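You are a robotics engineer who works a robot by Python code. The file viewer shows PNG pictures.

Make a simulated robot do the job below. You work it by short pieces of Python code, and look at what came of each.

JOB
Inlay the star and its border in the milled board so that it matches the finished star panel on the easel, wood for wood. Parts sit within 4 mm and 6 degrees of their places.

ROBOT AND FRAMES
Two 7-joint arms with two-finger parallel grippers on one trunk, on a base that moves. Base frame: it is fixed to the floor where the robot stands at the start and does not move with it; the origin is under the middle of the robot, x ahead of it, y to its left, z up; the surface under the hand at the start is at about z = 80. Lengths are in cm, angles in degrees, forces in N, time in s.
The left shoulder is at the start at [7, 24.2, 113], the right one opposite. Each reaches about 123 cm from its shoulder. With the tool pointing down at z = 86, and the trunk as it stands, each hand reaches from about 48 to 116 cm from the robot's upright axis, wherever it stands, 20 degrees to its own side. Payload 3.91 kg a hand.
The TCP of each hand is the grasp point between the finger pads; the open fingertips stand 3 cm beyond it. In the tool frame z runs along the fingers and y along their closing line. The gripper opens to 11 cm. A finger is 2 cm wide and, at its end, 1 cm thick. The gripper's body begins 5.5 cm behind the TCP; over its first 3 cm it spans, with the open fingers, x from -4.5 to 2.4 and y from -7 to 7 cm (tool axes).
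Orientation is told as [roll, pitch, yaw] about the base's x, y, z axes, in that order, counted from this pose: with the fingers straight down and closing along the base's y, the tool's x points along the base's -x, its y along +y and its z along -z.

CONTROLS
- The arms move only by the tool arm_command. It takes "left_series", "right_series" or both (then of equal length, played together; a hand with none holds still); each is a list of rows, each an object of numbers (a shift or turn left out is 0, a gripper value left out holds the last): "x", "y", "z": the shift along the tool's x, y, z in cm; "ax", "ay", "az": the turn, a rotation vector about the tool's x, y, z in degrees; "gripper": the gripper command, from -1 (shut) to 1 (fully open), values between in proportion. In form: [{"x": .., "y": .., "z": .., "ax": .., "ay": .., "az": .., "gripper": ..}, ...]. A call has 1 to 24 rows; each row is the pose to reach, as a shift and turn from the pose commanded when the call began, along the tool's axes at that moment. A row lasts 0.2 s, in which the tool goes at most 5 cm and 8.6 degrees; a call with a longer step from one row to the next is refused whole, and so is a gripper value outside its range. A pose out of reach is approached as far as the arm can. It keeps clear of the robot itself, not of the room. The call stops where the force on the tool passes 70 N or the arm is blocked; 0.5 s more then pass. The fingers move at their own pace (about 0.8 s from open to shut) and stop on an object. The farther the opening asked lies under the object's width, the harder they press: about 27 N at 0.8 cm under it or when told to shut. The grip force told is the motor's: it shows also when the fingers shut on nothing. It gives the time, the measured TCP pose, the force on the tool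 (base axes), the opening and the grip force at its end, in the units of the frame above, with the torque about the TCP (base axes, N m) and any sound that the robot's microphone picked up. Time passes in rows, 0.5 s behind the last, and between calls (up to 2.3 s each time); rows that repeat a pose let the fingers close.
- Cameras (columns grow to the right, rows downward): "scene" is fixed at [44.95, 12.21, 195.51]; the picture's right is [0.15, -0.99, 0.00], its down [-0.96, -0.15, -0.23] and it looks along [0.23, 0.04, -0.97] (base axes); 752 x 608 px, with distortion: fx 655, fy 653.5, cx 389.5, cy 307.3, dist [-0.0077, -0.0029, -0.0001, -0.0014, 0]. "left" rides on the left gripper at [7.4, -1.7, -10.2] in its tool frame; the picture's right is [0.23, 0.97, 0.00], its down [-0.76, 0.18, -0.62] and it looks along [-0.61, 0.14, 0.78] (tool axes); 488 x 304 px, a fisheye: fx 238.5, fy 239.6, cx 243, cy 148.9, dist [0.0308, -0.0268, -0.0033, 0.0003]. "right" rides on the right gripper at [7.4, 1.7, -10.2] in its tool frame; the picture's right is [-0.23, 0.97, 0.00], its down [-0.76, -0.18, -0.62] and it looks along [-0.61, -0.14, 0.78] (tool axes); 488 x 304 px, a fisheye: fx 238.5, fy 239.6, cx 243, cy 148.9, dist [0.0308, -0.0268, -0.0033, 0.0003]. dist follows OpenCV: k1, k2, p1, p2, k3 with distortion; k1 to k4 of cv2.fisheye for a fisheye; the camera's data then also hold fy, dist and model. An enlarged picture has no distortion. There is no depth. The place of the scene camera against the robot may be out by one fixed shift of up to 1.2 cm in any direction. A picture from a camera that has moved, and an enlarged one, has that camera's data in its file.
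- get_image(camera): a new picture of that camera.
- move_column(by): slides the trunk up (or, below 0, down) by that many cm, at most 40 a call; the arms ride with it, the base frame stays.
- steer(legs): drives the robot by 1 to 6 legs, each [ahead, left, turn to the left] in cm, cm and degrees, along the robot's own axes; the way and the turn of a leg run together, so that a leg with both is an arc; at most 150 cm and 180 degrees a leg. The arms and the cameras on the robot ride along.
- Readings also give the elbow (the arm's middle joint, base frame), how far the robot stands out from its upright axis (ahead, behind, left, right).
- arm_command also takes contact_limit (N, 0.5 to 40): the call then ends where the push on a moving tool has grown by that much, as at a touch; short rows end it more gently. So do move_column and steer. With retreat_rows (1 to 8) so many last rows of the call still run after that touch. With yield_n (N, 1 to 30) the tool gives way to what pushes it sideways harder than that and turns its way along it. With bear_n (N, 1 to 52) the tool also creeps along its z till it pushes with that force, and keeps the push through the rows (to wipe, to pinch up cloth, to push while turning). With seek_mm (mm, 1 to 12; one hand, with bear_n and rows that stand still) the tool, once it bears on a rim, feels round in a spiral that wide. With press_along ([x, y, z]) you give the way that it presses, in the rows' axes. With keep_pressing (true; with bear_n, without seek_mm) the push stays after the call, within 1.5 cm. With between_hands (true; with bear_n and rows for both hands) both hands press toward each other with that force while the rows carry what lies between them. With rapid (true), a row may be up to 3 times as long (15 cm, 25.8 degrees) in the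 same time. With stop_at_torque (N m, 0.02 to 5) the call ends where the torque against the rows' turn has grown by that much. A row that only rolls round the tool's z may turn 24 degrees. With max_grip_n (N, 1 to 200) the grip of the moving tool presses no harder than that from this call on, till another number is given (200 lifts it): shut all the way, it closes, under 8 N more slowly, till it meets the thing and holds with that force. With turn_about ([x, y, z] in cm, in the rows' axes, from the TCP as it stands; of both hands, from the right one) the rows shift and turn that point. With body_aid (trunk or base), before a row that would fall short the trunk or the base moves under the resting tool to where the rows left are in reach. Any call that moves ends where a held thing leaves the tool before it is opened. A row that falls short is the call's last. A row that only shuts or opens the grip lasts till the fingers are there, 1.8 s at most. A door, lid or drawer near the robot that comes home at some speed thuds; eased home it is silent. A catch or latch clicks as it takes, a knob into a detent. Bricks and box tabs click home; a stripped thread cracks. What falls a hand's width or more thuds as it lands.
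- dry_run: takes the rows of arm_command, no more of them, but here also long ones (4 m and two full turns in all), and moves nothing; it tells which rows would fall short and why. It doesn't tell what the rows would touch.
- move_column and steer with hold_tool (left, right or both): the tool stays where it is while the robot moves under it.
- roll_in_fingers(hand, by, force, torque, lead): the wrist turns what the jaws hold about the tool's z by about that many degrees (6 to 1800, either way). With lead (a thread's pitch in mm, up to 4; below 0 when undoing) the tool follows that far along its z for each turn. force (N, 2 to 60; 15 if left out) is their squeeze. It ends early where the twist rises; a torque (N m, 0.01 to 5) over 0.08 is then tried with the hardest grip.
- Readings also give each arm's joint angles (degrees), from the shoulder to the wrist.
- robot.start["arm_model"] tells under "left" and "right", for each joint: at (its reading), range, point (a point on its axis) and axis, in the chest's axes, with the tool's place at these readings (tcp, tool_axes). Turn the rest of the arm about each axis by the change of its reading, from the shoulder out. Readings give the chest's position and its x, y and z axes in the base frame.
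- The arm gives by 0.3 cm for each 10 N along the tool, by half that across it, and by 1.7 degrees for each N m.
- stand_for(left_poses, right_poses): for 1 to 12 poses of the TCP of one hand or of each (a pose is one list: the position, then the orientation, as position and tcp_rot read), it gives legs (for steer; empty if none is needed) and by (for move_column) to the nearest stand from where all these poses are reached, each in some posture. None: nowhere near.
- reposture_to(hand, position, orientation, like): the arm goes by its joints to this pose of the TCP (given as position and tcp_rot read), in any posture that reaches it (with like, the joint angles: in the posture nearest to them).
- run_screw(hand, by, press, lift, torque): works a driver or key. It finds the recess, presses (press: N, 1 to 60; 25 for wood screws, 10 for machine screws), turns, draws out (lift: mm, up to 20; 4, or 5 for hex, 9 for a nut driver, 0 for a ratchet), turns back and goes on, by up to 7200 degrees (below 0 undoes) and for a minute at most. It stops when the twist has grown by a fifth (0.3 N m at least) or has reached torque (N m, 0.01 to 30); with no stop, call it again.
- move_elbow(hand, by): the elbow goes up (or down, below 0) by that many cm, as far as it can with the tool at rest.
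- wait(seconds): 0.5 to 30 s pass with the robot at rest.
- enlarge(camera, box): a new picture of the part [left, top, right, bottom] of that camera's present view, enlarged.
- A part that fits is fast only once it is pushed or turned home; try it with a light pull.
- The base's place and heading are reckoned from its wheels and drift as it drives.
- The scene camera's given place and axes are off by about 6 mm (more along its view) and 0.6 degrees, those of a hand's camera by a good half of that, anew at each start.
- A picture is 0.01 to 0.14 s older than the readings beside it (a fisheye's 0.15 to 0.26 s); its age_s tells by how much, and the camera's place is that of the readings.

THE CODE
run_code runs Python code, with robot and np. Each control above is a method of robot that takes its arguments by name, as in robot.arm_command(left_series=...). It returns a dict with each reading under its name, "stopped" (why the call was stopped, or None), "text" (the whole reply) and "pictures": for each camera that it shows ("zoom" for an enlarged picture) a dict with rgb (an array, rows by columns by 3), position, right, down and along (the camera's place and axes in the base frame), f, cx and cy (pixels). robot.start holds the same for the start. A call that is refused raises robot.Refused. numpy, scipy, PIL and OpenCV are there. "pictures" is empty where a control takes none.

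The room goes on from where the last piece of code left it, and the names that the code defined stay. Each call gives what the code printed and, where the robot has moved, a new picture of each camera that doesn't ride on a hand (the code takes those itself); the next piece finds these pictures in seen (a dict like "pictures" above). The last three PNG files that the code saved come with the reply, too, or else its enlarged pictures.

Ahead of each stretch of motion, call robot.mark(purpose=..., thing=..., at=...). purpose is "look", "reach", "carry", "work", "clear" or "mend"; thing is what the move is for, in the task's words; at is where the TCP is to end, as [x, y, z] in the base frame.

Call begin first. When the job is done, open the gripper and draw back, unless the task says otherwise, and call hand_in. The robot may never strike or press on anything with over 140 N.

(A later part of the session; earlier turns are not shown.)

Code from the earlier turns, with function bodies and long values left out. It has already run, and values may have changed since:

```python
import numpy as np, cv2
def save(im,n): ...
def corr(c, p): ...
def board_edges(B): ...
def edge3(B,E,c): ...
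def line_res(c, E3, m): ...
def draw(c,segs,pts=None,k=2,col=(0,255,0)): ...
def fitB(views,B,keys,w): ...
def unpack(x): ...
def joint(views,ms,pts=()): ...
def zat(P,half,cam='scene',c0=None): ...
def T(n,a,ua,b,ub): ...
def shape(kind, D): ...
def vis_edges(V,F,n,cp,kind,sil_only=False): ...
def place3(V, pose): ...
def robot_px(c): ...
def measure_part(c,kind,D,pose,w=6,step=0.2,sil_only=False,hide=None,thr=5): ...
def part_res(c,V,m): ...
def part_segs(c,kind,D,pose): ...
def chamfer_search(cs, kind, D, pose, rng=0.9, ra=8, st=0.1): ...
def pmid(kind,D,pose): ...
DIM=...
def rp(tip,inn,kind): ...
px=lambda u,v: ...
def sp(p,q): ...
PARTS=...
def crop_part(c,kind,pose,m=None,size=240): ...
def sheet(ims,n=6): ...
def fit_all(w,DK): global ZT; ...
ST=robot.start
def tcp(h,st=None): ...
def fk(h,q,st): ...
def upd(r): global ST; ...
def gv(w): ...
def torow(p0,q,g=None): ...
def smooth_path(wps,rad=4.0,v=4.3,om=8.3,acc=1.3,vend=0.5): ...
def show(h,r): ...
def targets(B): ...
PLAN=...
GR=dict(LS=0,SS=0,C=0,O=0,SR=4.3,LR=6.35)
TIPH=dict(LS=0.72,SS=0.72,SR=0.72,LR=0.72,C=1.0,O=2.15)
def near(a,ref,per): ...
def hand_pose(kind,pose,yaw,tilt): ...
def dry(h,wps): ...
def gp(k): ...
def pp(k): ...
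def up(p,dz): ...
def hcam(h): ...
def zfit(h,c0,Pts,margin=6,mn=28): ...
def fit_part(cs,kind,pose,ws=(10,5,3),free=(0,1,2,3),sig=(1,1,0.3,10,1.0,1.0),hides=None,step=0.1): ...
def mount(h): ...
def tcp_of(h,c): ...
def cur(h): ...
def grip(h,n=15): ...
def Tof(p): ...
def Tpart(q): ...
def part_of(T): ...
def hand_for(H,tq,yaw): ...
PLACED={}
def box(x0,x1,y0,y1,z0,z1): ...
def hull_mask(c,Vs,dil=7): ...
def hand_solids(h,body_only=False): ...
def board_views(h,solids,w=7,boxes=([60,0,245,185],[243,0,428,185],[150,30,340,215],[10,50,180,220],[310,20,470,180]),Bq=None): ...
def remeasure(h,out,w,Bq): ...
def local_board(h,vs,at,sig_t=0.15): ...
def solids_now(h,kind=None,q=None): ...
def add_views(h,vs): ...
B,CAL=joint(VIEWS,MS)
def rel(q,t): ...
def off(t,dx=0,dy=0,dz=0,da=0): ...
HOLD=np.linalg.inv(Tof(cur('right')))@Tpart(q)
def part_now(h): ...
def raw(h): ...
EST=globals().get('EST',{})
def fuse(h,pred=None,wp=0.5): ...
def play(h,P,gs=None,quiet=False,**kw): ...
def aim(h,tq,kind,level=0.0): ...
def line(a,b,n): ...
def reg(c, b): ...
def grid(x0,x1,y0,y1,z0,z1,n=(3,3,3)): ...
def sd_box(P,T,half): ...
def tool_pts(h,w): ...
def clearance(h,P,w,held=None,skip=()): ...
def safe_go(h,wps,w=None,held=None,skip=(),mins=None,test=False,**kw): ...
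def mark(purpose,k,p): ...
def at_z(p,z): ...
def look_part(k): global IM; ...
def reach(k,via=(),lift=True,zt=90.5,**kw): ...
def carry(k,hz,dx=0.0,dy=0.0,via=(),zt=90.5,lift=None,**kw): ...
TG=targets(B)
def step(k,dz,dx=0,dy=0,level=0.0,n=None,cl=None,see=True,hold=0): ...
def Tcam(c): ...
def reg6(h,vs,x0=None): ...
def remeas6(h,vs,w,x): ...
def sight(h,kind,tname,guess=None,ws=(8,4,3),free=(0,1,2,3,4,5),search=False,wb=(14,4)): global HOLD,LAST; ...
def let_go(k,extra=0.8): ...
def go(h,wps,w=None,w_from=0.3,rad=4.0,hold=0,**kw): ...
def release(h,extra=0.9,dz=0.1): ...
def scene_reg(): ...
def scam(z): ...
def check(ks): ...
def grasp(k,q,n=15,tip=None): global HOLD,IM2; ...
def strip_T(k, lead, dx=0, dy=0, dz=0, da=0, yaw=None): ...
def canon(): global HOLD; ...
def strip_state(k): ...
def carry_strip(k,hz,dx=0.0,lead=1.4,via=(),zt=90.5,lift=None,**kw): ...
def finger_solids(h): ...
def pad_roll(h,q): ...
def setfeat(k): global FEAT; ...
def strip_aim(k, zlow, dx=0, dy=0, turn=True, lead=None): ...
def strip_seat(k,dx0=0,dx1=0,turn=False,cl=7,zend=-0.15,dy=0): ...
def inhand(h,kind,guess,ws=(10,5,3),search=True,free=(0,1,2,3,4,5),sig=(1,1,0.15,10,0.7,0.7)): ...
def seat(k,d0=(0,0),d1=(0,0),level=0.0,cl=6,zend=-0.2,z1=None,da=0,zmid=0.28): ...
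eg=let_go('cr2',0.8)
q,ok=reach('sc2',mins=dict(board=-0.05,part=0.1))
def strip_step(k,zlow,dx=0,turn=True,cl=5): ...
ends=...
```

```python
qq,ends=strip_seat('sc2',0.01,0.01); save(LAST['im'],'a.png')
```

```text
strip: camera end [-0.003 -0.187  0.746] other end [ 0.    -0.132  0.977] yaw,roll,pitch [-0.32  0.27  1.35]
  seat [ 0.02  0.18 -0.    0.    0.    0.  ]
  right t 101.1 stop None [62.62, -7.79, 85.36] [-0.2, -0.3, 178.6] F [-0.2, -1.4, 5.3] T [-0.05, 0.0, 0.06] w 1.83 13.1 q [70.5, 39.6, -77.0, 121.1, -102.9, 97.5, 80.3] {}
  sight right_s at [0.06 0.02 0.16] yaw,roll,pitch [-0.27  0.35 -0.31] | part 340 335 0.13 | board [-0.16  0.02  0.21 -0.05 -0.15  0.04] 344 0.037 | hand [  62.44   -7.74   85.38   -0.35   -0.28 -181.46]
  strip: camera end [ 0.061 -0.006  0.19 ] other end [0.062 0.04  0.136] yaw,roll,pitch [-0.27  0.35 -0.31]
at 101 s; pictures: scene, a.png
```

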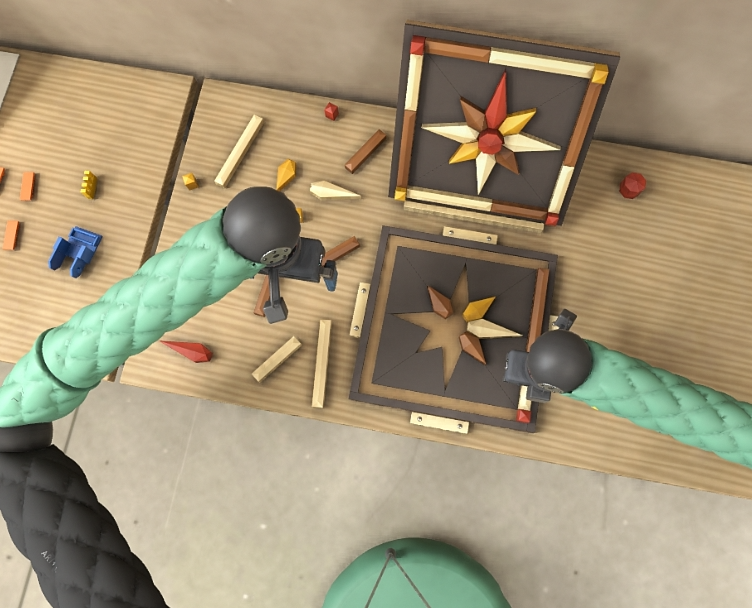

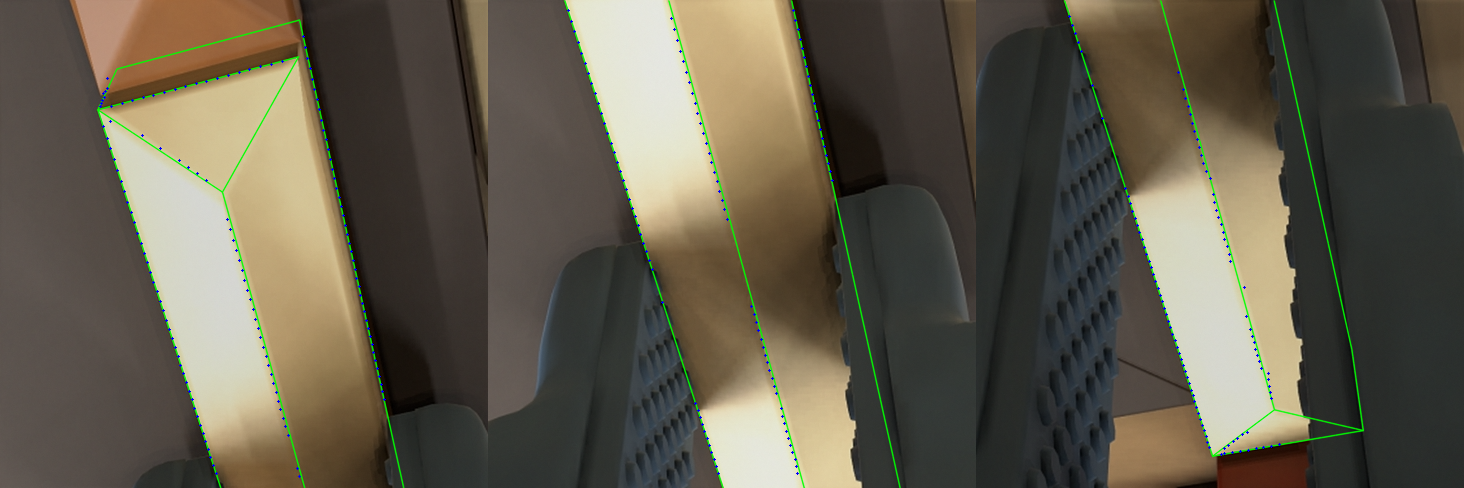

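```python
eg=let_go('sc2',0.7); strip_state('sc2'); assert eg[2]<0.25
PLAN['O']=('right','O',-181,-181,0); setfeat('O')
g=gp('O'); print(g.round(1),clearance('right',[up(g,6),g],6.2,skip=('O',)))
PLAN['O']=('right','O',-136,-136,0); g=gp('O'); print(g.round(1),clearance('right',[up(g,6),g],6.2,skip=('O',)))
PLAN['O']=('right','O',-226,-226,0); g=gp('O'); print(g.round(1),clearance('right',[up(g,6),g],6.2,skip=('O',)))
PLAN['O']=('right','O',-271,-271,0); g=gp('O'); print(g.round(1),clearance('right',[up(g,6),g],6.2,skip=('O',)))
PLAN['O']=('right','O',-91,-91,0); g=gp('O'); print(g.round(1),clearance('right',[up(g,6),g],6.2,skip=('O',)))
```

```text
right t 102.3 stop None [62.6, -7.62, 85.28] [-0.1, -0.3, 178.6] F [0.0, -0.3, -0.4] T [0.03, 0.0, 0.04] w 2.52 0.0 q [70.5, 39.6, -77.0, 121.3, -102.8, 97.6, 80.4] {}
  sight right_s at [0.02 0.02 0.08] yaw,roll,pitch [-0.04 -0.4   0.38] | part 426 419 0.1 | board [-0.19  0.06  0.21 -0.01 -0.07  0.02] 352 0.036 | hand [  62.35   -7.7    85.38   -0.24   -0.33 -181.38]
  strip: camera end [0.018 0.019 0.049] other end [0.019 0.026 0.113] yaw,roll,pitch [-0.04 -0.4   0.38]
[ 102.1  -23.1   85.4    0.     0.  -181.7] ({'easel': 6.3, 'wall': -0.9, 'part': 99.0, 'board': 17.0, 'hand': 51.5}, None)
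[ 102.1  -23.1   85.4    0.     0.  -136.7] ({'easel': 5.0, 'wall': -0.7, 'part': 99.0, 'board': 15.4, 'hand': 51.6}, None)
[ 102.1  -23.1   85.4    0.     0.  -226.7] ({'easel': 6.2, 'wall': 1.8, 'part': 99.0, 'board': 17.8, 'hand': 52.7}, None)
[ 102.1  -23.1   85.4    0.     0.  -271.7] ({'easel': 7.4, 'wall': 3.1, 'part': 99.0, 'board': 16.0, 'hand': 52.3}, None)
[102.1 -23.1  85.4   0.    0.  -91.7] ({'easel': 2.3, 'wall': 3.1, 'part': 99.0, 'board': 15.9, 'hand': 49.7}, None)
at 102 s; pictures: scene, 564_zoom.png, 565_zoom.png, 566_zoom.png
```

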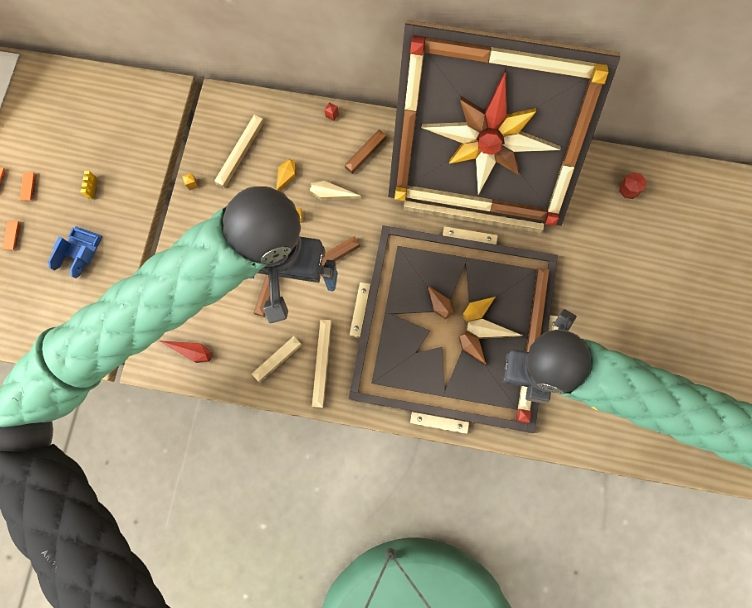

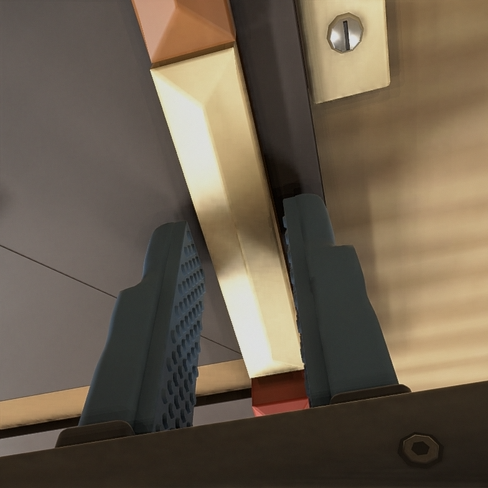

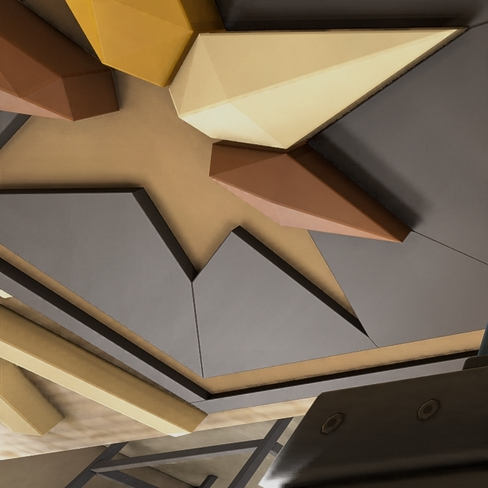

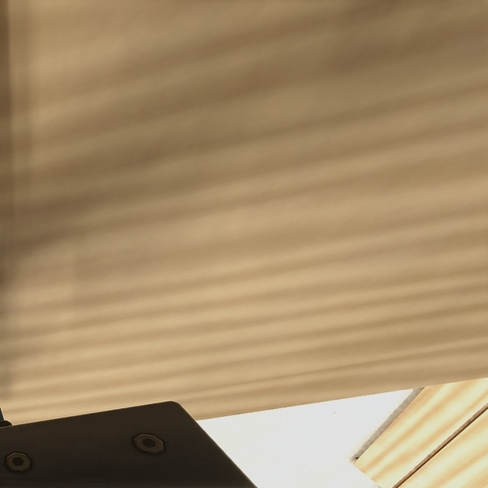

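```python
PLAN['O']=('right','O',-226,-226,0); setfeat('O')
qO,ok=reach('O',mins=dict(board=-0.05,part=0.1)); print(ok); save(IM,'a.png')
fuse('left'); setfeat('ry1')
q,ok=reach('ry1',lift=False); print(ok); save(IM,'b.png')
```

```text
rows 15 clear ({'easel': 14.6, 'wall': 27.6, 'part': 0.2, 'board': 0.6, 'hand': 27.5}, 'sc2') ({'easel': 4.7, 'wall': 1.8, 'part': 2.0, 'board': 5.8, 'hand': 31.1}, 'O')
  right t 105.6 stop None [102.2, -23.39, 88.25] [-0.1, 0.3, 133.2] F [0.2, -0.3, -0.6] T [0.0, -0.02, 0.01] w 6.24 0.0 q [79.4, 26.8, -73.2, 59.0, -104.8, 94.5, 76.9] {}
  look O was [102.07 -23.12  80.25  -1.67] now [101.95 -23.27  79.98  -1.19] 239 232 0.16
True
  rows 12 clear ({'easel': 19.7, 'wall': 28.4, 'part': 99.0, 'board': 16.7, 'hand': 51.2}, None) ({'easel': 14.3, 'wall': 12.0, 'part': 2.4, 'board': 16.5, 'hand': 52.0}, 'ry1')
  left t 109.2 stop None [95.06, 41.41, 86.98] [-0.1, -0.1, -14.1] F [0.4, -0.4, 0.6] T [0.0, 0.0, 0.01] w 5.59 0.1 q [76.3, 44.4, -72.5, 72.0, 78.0, -93.6, 11.5] {}
  look ry1 was [ 99.22  40.38  80.25 166.03] now [ 99.01  40.02  80.43 165.76] 217 205 0.12
True
at 109 s; pictures: scene, a.png, b.png
```

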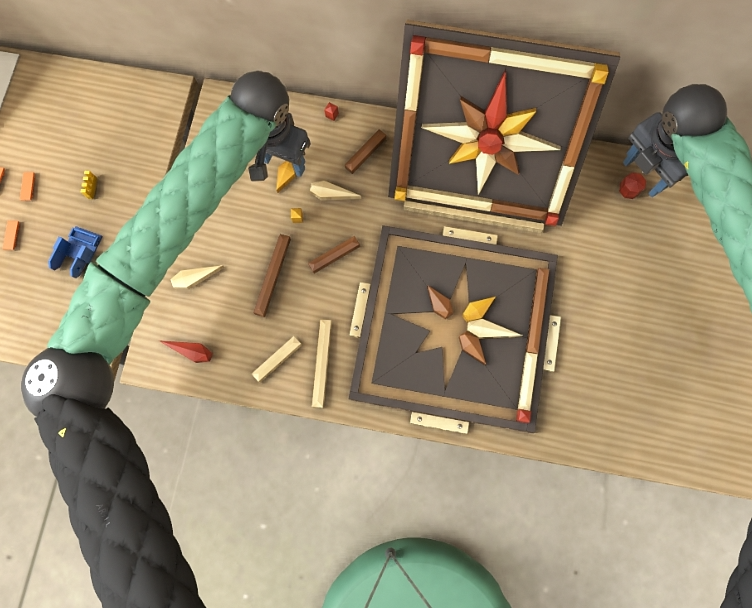

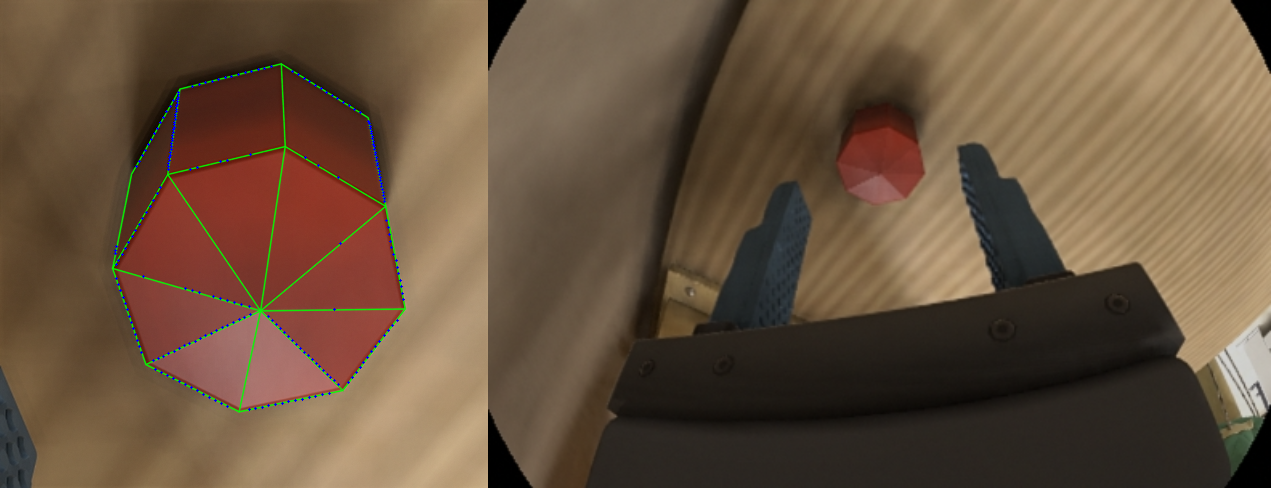

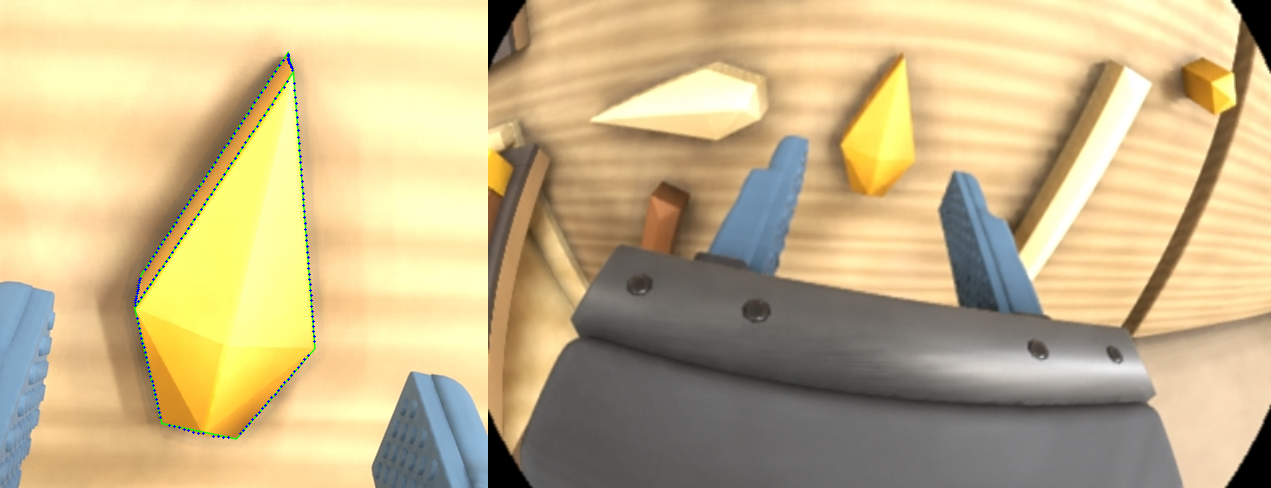

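```python
CAL['left']=np.array([0.0,0.16,0.02,0.1,0.12,-0.18])
q,ok=look_part('ry1'); assert ok
grasp('ry1',q); save(IM2,'a.png')
e=carry('ry1',1.1,dx=-0.18,hold=2); save(LAST['im'],'b.png')
vs=LAST['vs']; save(sheet([draw(corr(corr(v[0],CAL['left']),LAST['x']),edge3(B,board_edges(B),corr(v[0],CAL['left']))[0],v[2],k=1) for v in vs[:3]],3),'c.png')
```

```text
look ry1 was [ 99.22  40.38  80.25 166.03] now [ 99.06  40.3   80.37 165.76] 217 205 0.11
  grasp [ 94.89  41.36  84.21   0.     0.   -14.24] from [ 95.06  41.25  87.09  -0.02  -0.03 -14.13]
  left t 110.2 stop None [94.86, 41.45, 84.08] [-0.1, -0.1, -14.1] F [0.2, 0.1, -0.2] T [0.03, -0.01, 0.05] w 5.59 0.0 q [74.9, 44.5, -73.5, 71.7, 77.7, -91.4, 11.4] {}
  left t 112.0 stop None [94.91, 41.44, 84.03] [0.0, 0.1, -14.1] F [0.9, 0.7, 0.2] T [0.05, 0.04, -0.01] w 3.31 13.8 q [74.9, 44.3, -73.5, 71.6, 77.6, -91.6, 11.4] {}
  held [ 99.    40.15  80.2  165.52   0.     0.  ] 186 179 0.07 grip pt in tool [ 0.03 -0.    4.01] cur [ 94.87  41.23  84.21  -0.05   0.01 -14.15]
  target [ 67.64   8.67  85.33  -0.05   0.01 -45.73]
  rows 15 clear ({'easel': 10.9, 'wall': 12.1, 'part': 2.5, 'board': 9.5, 'hand': 46.2}, 'rc1') ({'easel': 9.0, 'wall': 19.5, 'part': 1.3, 'board': 0.6, 'hand': 37.6}, 'rb2')
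  left t 116.0 stop None [67.56, 8.61, 86.33] [-0.1, -0.1, -45.7] F [0.2, -0.2, 0.6] T [-0.02, 0.02, -0.02] w 3.31 13.2 q [72.3, 39.1, -76.9, 115.6, 77.8, -97.1, 28.4] {}
  sight SW at [-0.47  0.12  1.  ] yaw,roll,pitch [-0.15  0.29  0.33] | part 163 159 0.17 | board [-0.    0.08  0.12  0.01  0.09 -0.03] 669 0.06 | hand [ 67.74   8.4   86.34  -0.06  -0.17 -45.76]
at 116 s; pictures: scene, a.png, b.png, c.png
```

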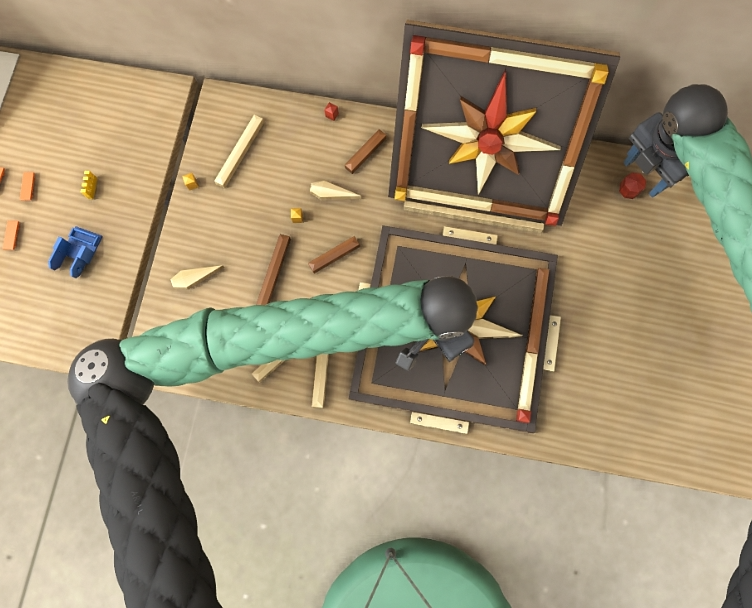

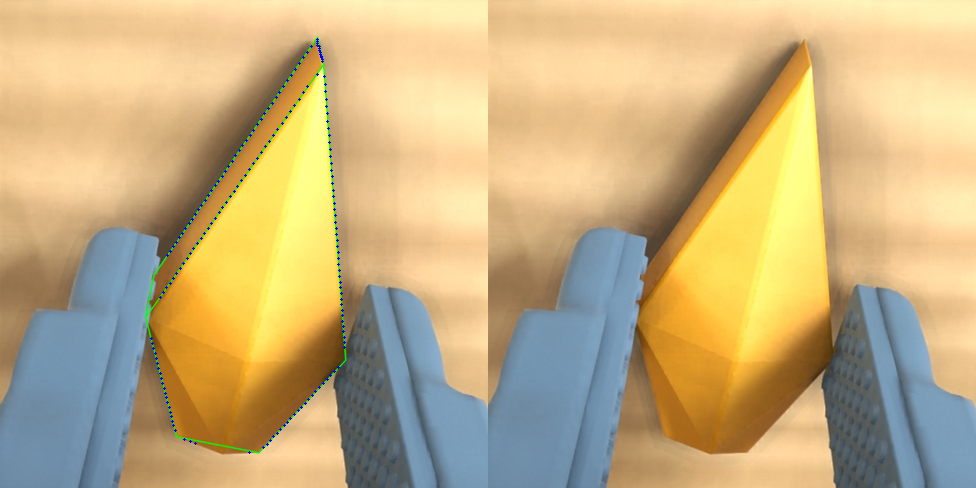

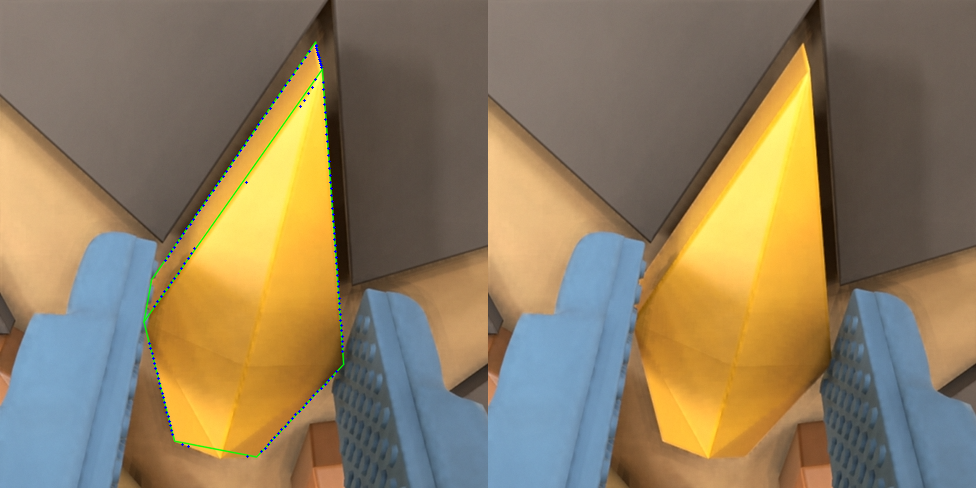

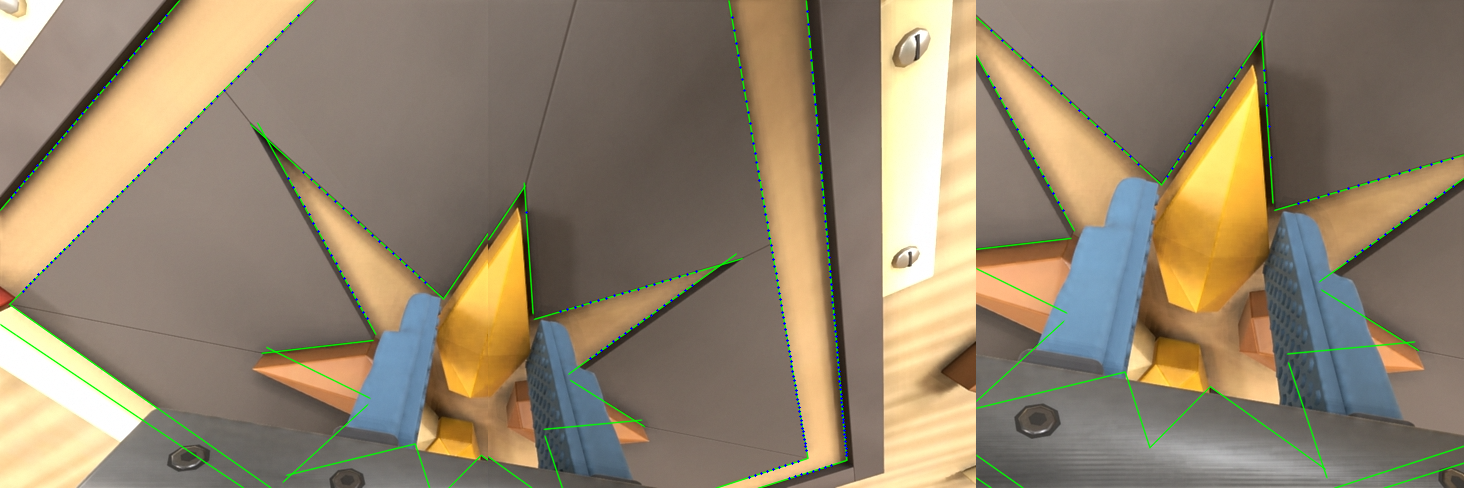

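```python
TIPH.update(LS=0.74,SS=0.74,SR=0.74,LR=0.74)
r=seat('ry1',(-0.18,0),(0.05,0),zmid=0.3); save(LAST['im'],'a.png')
```

```text
seat [-0.12  0.29 -0.12  0.    0.    0.15]
  left t 118.4 stop stopped in row 9 (left hand): the force on the tool changed by as much as was asked; the commanded pose now lies on the row's line, as far along as the tool got [67.41, 9.14, 85.53] [-0.1, -0.1, -45.7] F [0.7, 0.6, 0.7] T [0.0, -0.02, 0.02] w 3.31 13.4 q [71.6, 39.6, -77.1, 116.0, 77.1, -96.6, 28.2] {}
  sight SW at [-0.   -0.04 -0.06] yaw,roll,pitch [-0.62 -0.35  0.95] | part 182 142 0.49 | board [ 0.04  0.1   0.17 -0.01 -0.09 -0.07] 602 0.06 | hand [ 67.41   8.91  85.41  -0.09  -0.19 -45.74]
at 118 s; pictures: scene, a.png
```

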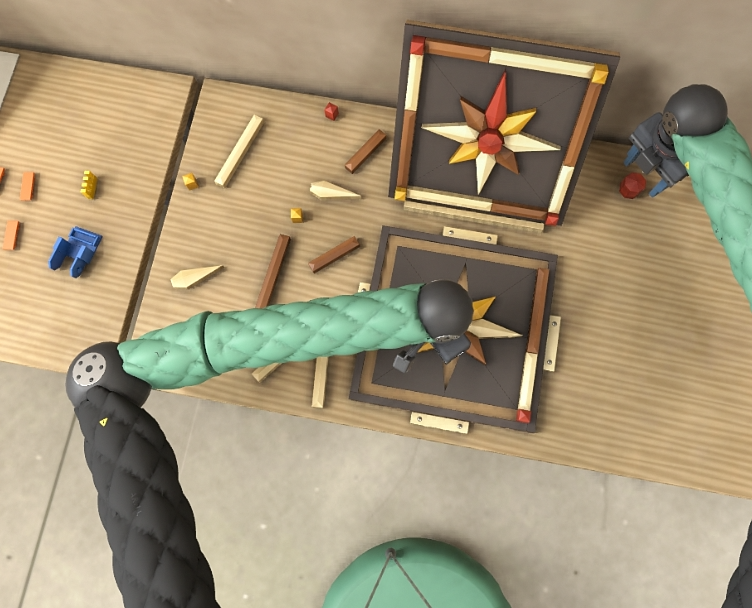

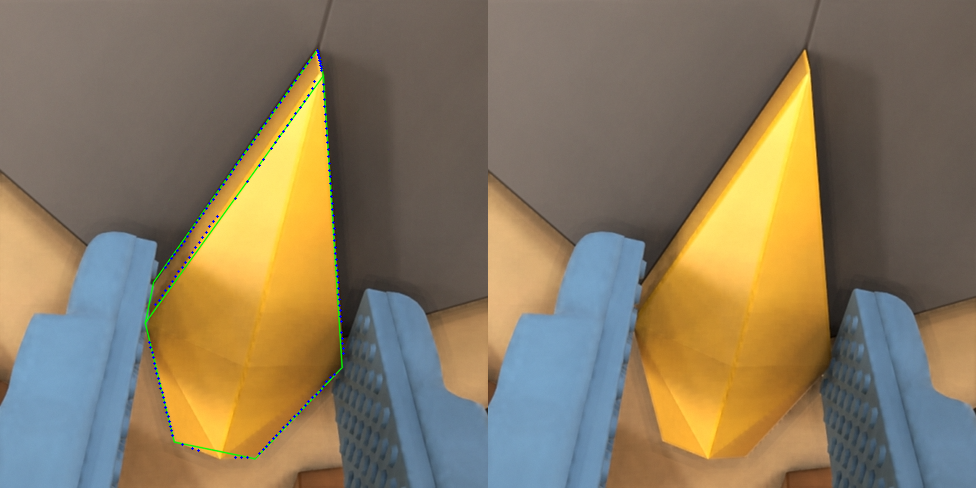

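```python
eg=let_go('ry1',0.8); assert eg[2]<0.25
setfeat('rc2'); q,ok=reach('rc2',mins=dict(board=-0.05,part=0.1)); print(ok); save(IM,'b.png')
XS=scene_reg(); save(check(['ry1','rc3','sc2']),'c.png')
```

```text
left t 119.3 stop None [67.35, 9.19, 85.45] [-0.1, -0.1, -45.7] F [-0.1, 0.3, -0.5] T [0.01, -0.03, -0.02] w 4.09 0.1 q [71.7, 39.6, -77.0, 116.0, 77.2, -96.7, 28.2] {}
  sight SW at [-0.   -0.04 -0.05] yaw,roll,pitch [-0.58 -0.53  1.15] | part 206 172 0.36 | board [ 0.09  0.12  0.22 -0.06  0.04 -0.02] 595 0.063 | hand [ 67.41   8.93  85.45  -0.08  -0.17 -45.74]
  rows 15 clear ({'easel': 18.1, 'wall': 36.9, 'part': 0.4, 'board': 0.6, 'hand': 38.0}, 'ry1') ({'easel': 18.8, 'wall': 33.9, 'part': 2.3, 'board': 5.7, 'hand': 47.2}, 'rc2')
  left t 123.2 stop None [72.05, 54.14, 86.79] [0.1, -0.3, -60.3] F [0.9, 0.1, -0.5] T [0.01, 0.0, -0.02] w 5.19 0.0 q [68.9, 72.8, -71.1, 102.8, 83.5, -89.4, -31.3] {}
  look rc2 was [ 69.08  59.27  80.25 -60.35] now [ 69.1   59.16  80.21 -60.53] 278 278 0.16
True
scene reg [-0.05 -0.03  0.22  0.02 -0.02  0.  ] 1153 0.09
ry1 SW [ 0.07 -0.05] 0.17 169 154 0.39
rc3 E [0.08 0.03] -0.12 328 304 0.2
sc2 right_s [0.04 0.03] -0.18 385 299 0.22
at 123 s; pictures: scene, b.png, c.png
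```

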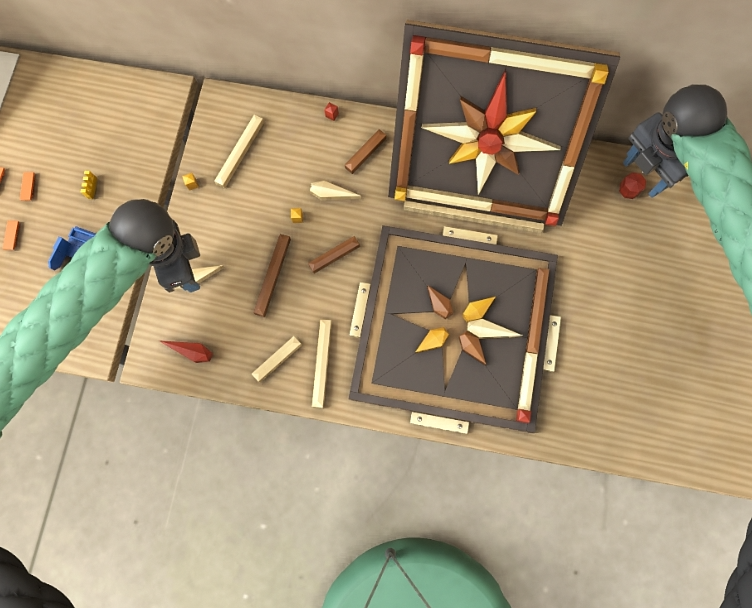

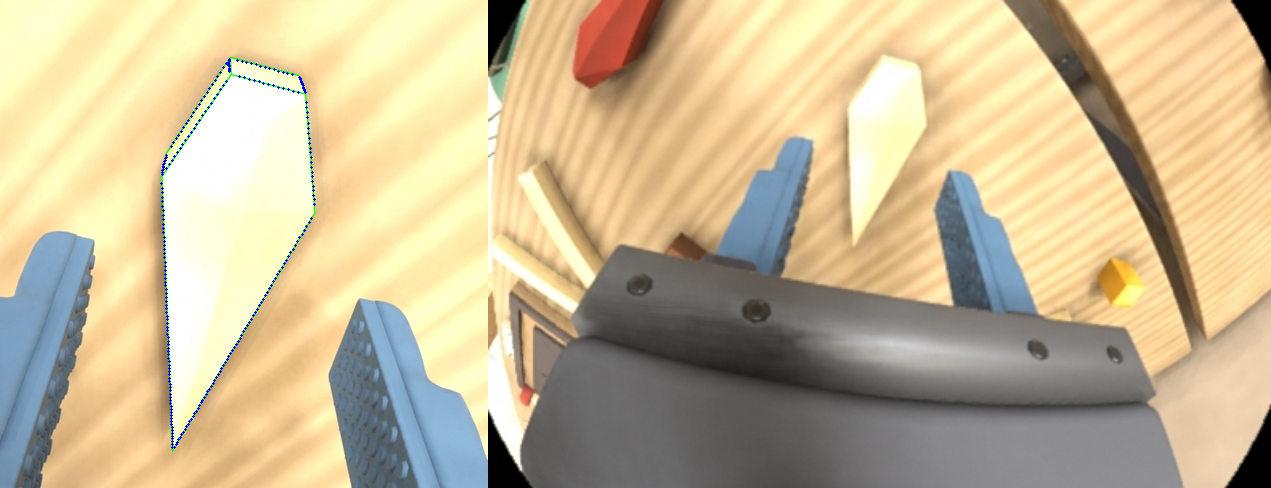

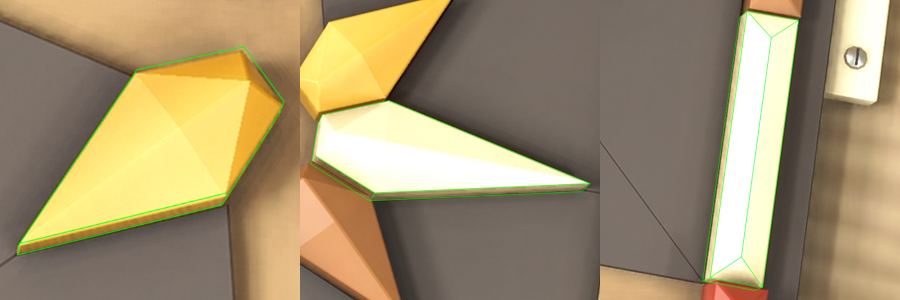

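```python
grasp('rc2',q); save(IM2,'a.png')
e=carry('rc2',2.25,dx=0.03,hold=2); save(LAST['im'],'b.png')
def neighbours(h,ks):
    c0=hcam(h); out=[]; sol=hand_solids(h)+[place3(shape(LAST['kind'],DIM)[0],LAST['q'])]; Ti=np.linalg.inv(LAST['Tb'])
    for k in ks:
        kind=PARTS[k][0]; setfeat(k); V=place3(shape(kind,DIM)[0],PLACED[k]); z=zfit(h,c0,V@Ti[:3,:3].T+Ti[:3,3],4); cc=corr(z,CAL[h]); hm=hull_mask(cc,sol,9); c=corr(cc,LAST['x'])
        p=np.array(PLACED[k],float); p[2]=TG[PLAN[k][1]][2]+0.03
        q,m,info=fit_part([c],kind,p,ws=(6,3,2),free=(0,1,3),hides=[hm]); tg=TG[PLAN[k][1]]; e=rel(q,tg)
        g=rel(np.r_[(Tpart(q)@[GR[kind],0,0,1])[:3],q[3:]],off(tg,dx=GR[kind])); print('  nb',k,g[:2].round(2),e[3].round(2),info['n'],info['inl'],info['med']); out.append(draw(c,part_segs(c,kind,DIM,q),m[0],k=1))
    return np.hstack(out)
save(neighbours('left',['rb2','ry1']),'c.png'); setfeat('rc2')
```

```text
grasp [ 72.22  53.63  83.98   0.     0.   -60.53] from [ 72.04  53.86  86.86  -0.02  -0.35 -60.4 ]
  left t 124.1 stop None [72.4, 53.93, 83.95] [0.1, 0.2, -60.4] F [0.0, -0.3, 0.6] T [-0.02, 0.02, -0.01] w 5.19 0.0 q [67.8, 71.9, -72.8, 101.9, 82.0, -87.1, -31.2] {}
  left t 126.0 stop None [72.53, 54.01, 83.84] [-0.2, -0.1, -60.4] F [-0.5, 0.7, -0.2] T [-0.01, 0.0, -0.04] w 2.82 14.1 q [67.7, 72.0, -72.8, 101.8, 82.3, -87.1, -31.3] {}
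  held [ 69.08  59.42  80.18 -60.43   0.     0.  ] 371 357 0.26 grip pt in tool [0.19 0.   3.78] cur [ 72.31  53.74  83.96  -0.15  -0.03 -60.32]
  target [70.59 12.28 85.1  -0.15 -0.03 89.05]
  rows 23 clear ({'easel': 25.7, 'wall': 33.8, 'part': 4.8, 'board': 18.9, 'hand': 61.6}, 'lb1') ({'easel': 16.3, 'wall': 34.6, 'part': 0.7, 'board': 1.8, 'hand': 33.5}, 'rb2')
  left t 129.1 stop None [71.26, 29.03, 90.4] [0.1, -0.3, 28.5] F [-0.5, 0.4, -0.2] T [0.0, 0.0, -0.01] w 2.82 12.7 q [72.0, 56.4, -70.9, 113.7, 81.6, -97.4, 83.4] {}
  left t 132.3 stop None [70.62, 12.24, 87.08] [-0.1, -0.3, 88.8] F [0.1, 0.4, -0.1] T [0.01, 0.0, 0.01] w 2.82 12.8 q [69.6, 40.7, -71.7, 113.0, 76.7, -100.1, 157.3] {}
  sight W at [0.1  0.14 1.98] yaw,roll,pitch [-0.34 -0.41 -0.09] | part 384 372 0.14 | board [ 0.03 -0.03 -0.05  0.06  0.06  0.03] 611 0.06 | hand [70.45 12.33 87.08 -0.06 -0.33 88.71]
  nb rb2 [-0.01  0.08] -0.31 173 154 0.24
  nb ry1 [0.19 0.02] -0.17 147 143 0.3
at 132 s; pictures: scene, a.png, b.png, c.png
```

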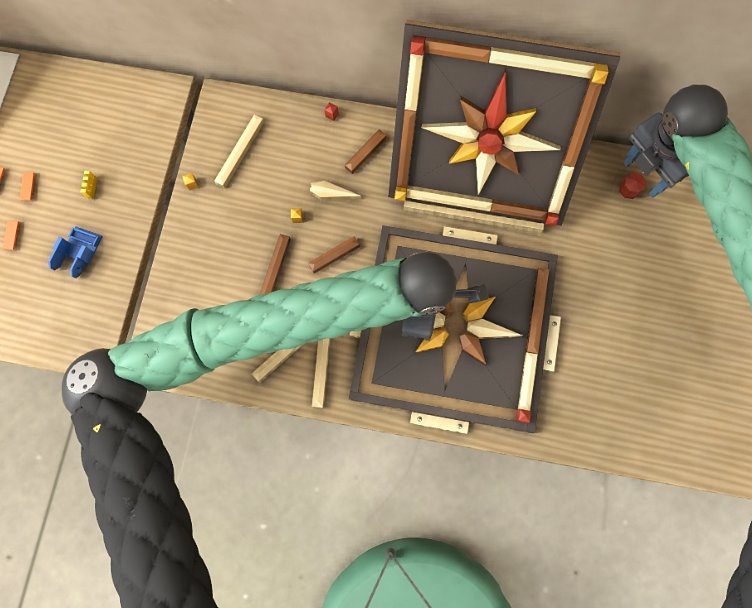

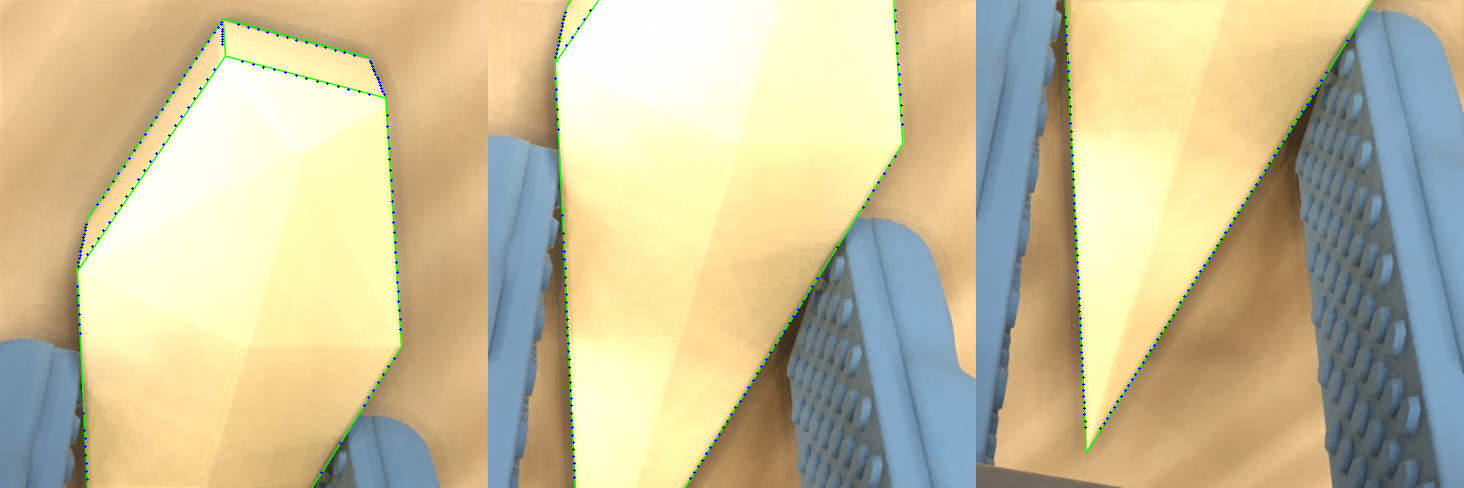

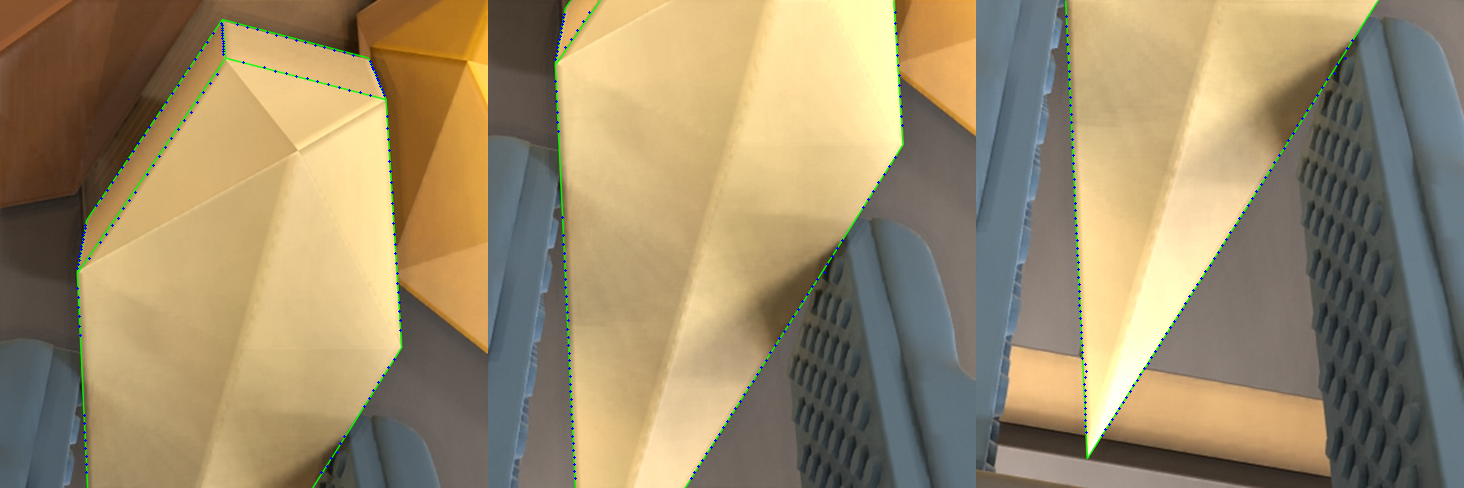

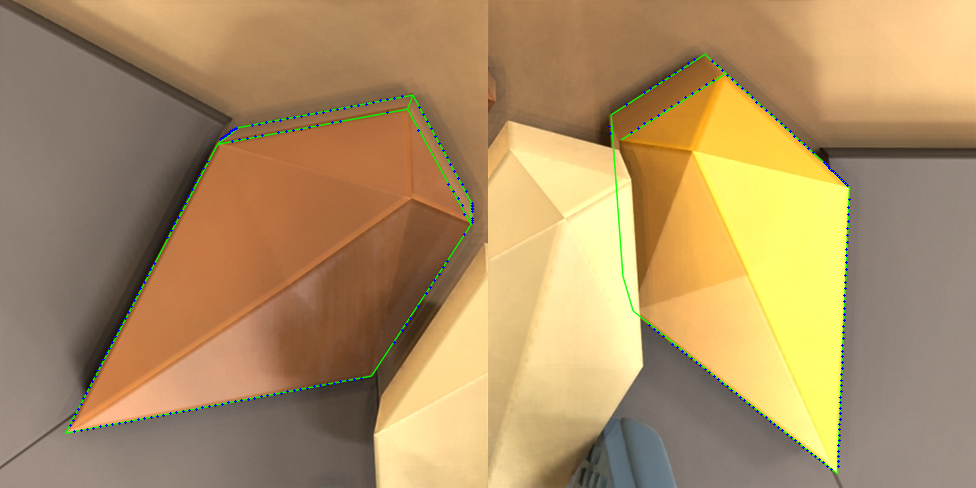

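```python
def step(k,dz,dx=0,dy=0,level=0.0,cl=4):
    h=PLAN[k][0]; kind=PARTS[k][0]; a=EST[h].copy(); t=aim(h,off(TG[PLAN[k][1]],dx=dx,dy=dy,dz=dz),kind,level); print('  step',(t-a).round(2))
    n=max(2,int(np.ceil(abs(t[2]-a[2])/0.3))+1); P=np.array([t]*n); P[:,2]=a[2]+(np.arange(n)+0.3)/(n-0.7)*(t[2]-a[2])
    r=play(h,list(P)+[t]*3,contact_limit=cl); sight(h,kind,PLAN[k][1],ws=(6,3)); return r
r=step('rc2',0.8,dx=0.02,dy=0.03); save(LAST['im'],'a.png')
```

```text
step [ 0.11 -0.08 -1.18 -0.    0.    0.34]
  left t 134.0 stop None [70.39, 12.32, 85.83] [-0.2, -0.4, 89.2] F [-0.1, 0.3, -1.2] T [0.01, -0.02, 0.01] w 2.82 13.8 q [68.8, 40.6, -72.0, 112.6, 75.8, -99.5, 157.5] {}
  sight W at [0.15 0.05 0.73] yaw,roll,pitch [ 0.17 -0.19  0.  ] | part 384 363 0.19 | board [-0.06  0.12  0.07  0.07  0.07 -0.04] 563 0.055 | hand [70.54 12.39 85.83 -0.01 -0.31 89.21]
at 134 s; pictures: scene, a.png
```

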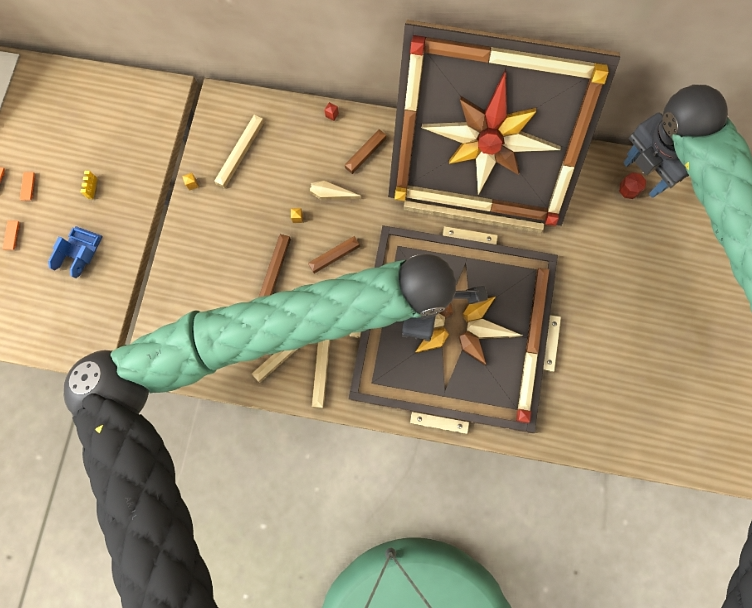

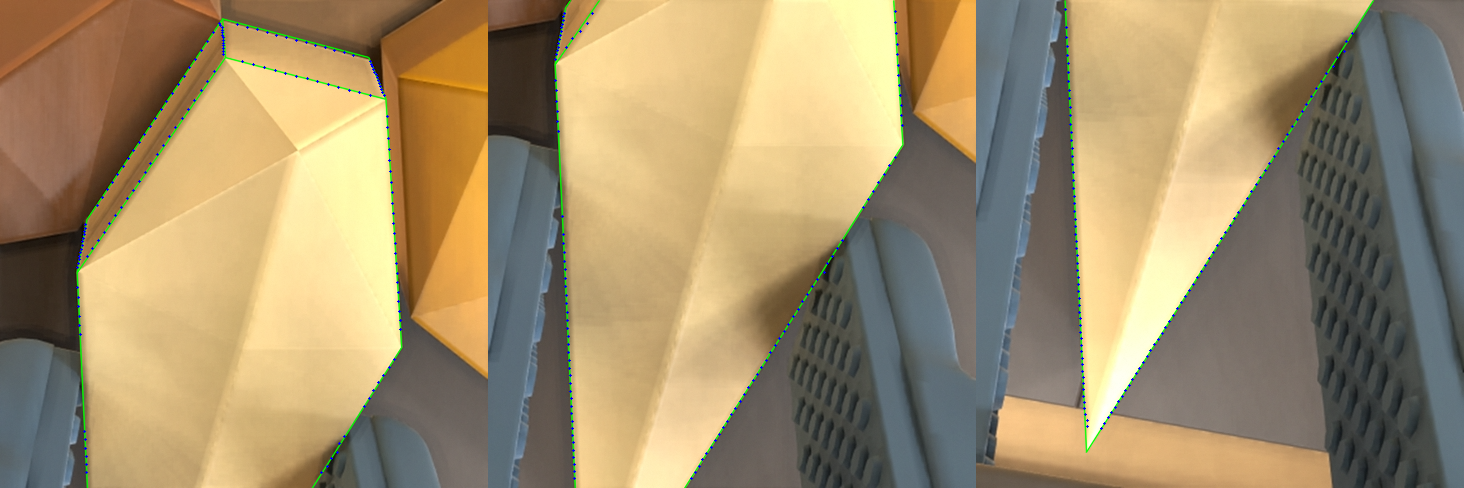

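```python
r=seat('rc2',(0.0,0.01),(0.03,0.0)); save(LAST['im'],'a.png')
```

```text
seat [ 0.04 -0.15  0.    0.    0.   -0.17]
  left t 136.2 stop stopped in row 8 (left hand): the force on the tool changed by as much as was asked; the commanded pose now lies on the row's line, as far along as the tool got [70.73, 12.24, 85.2] [-0.2, -0.4, 89.2] F [0.2, -0.1, 1.4] T [-0.01, -0.02, -0.01] w 2.78 12.7 q [68.3, 40.5, -72.2, 112.4, 75.3, -99.2, 157.4] {}
  sight W at [-0.01  0.01  0.11] yaw,roll,pitch [ 0.15 -0.5   0.35] | part 360 324 0.14 | board [-0.04  0.11  0.07 -0.01  0.13  0.13] 475 0.062 | hand [70.58 12.25 85.2   0.07 -0.22 89.19]
at 136 s; pictures: scene, a.png
```

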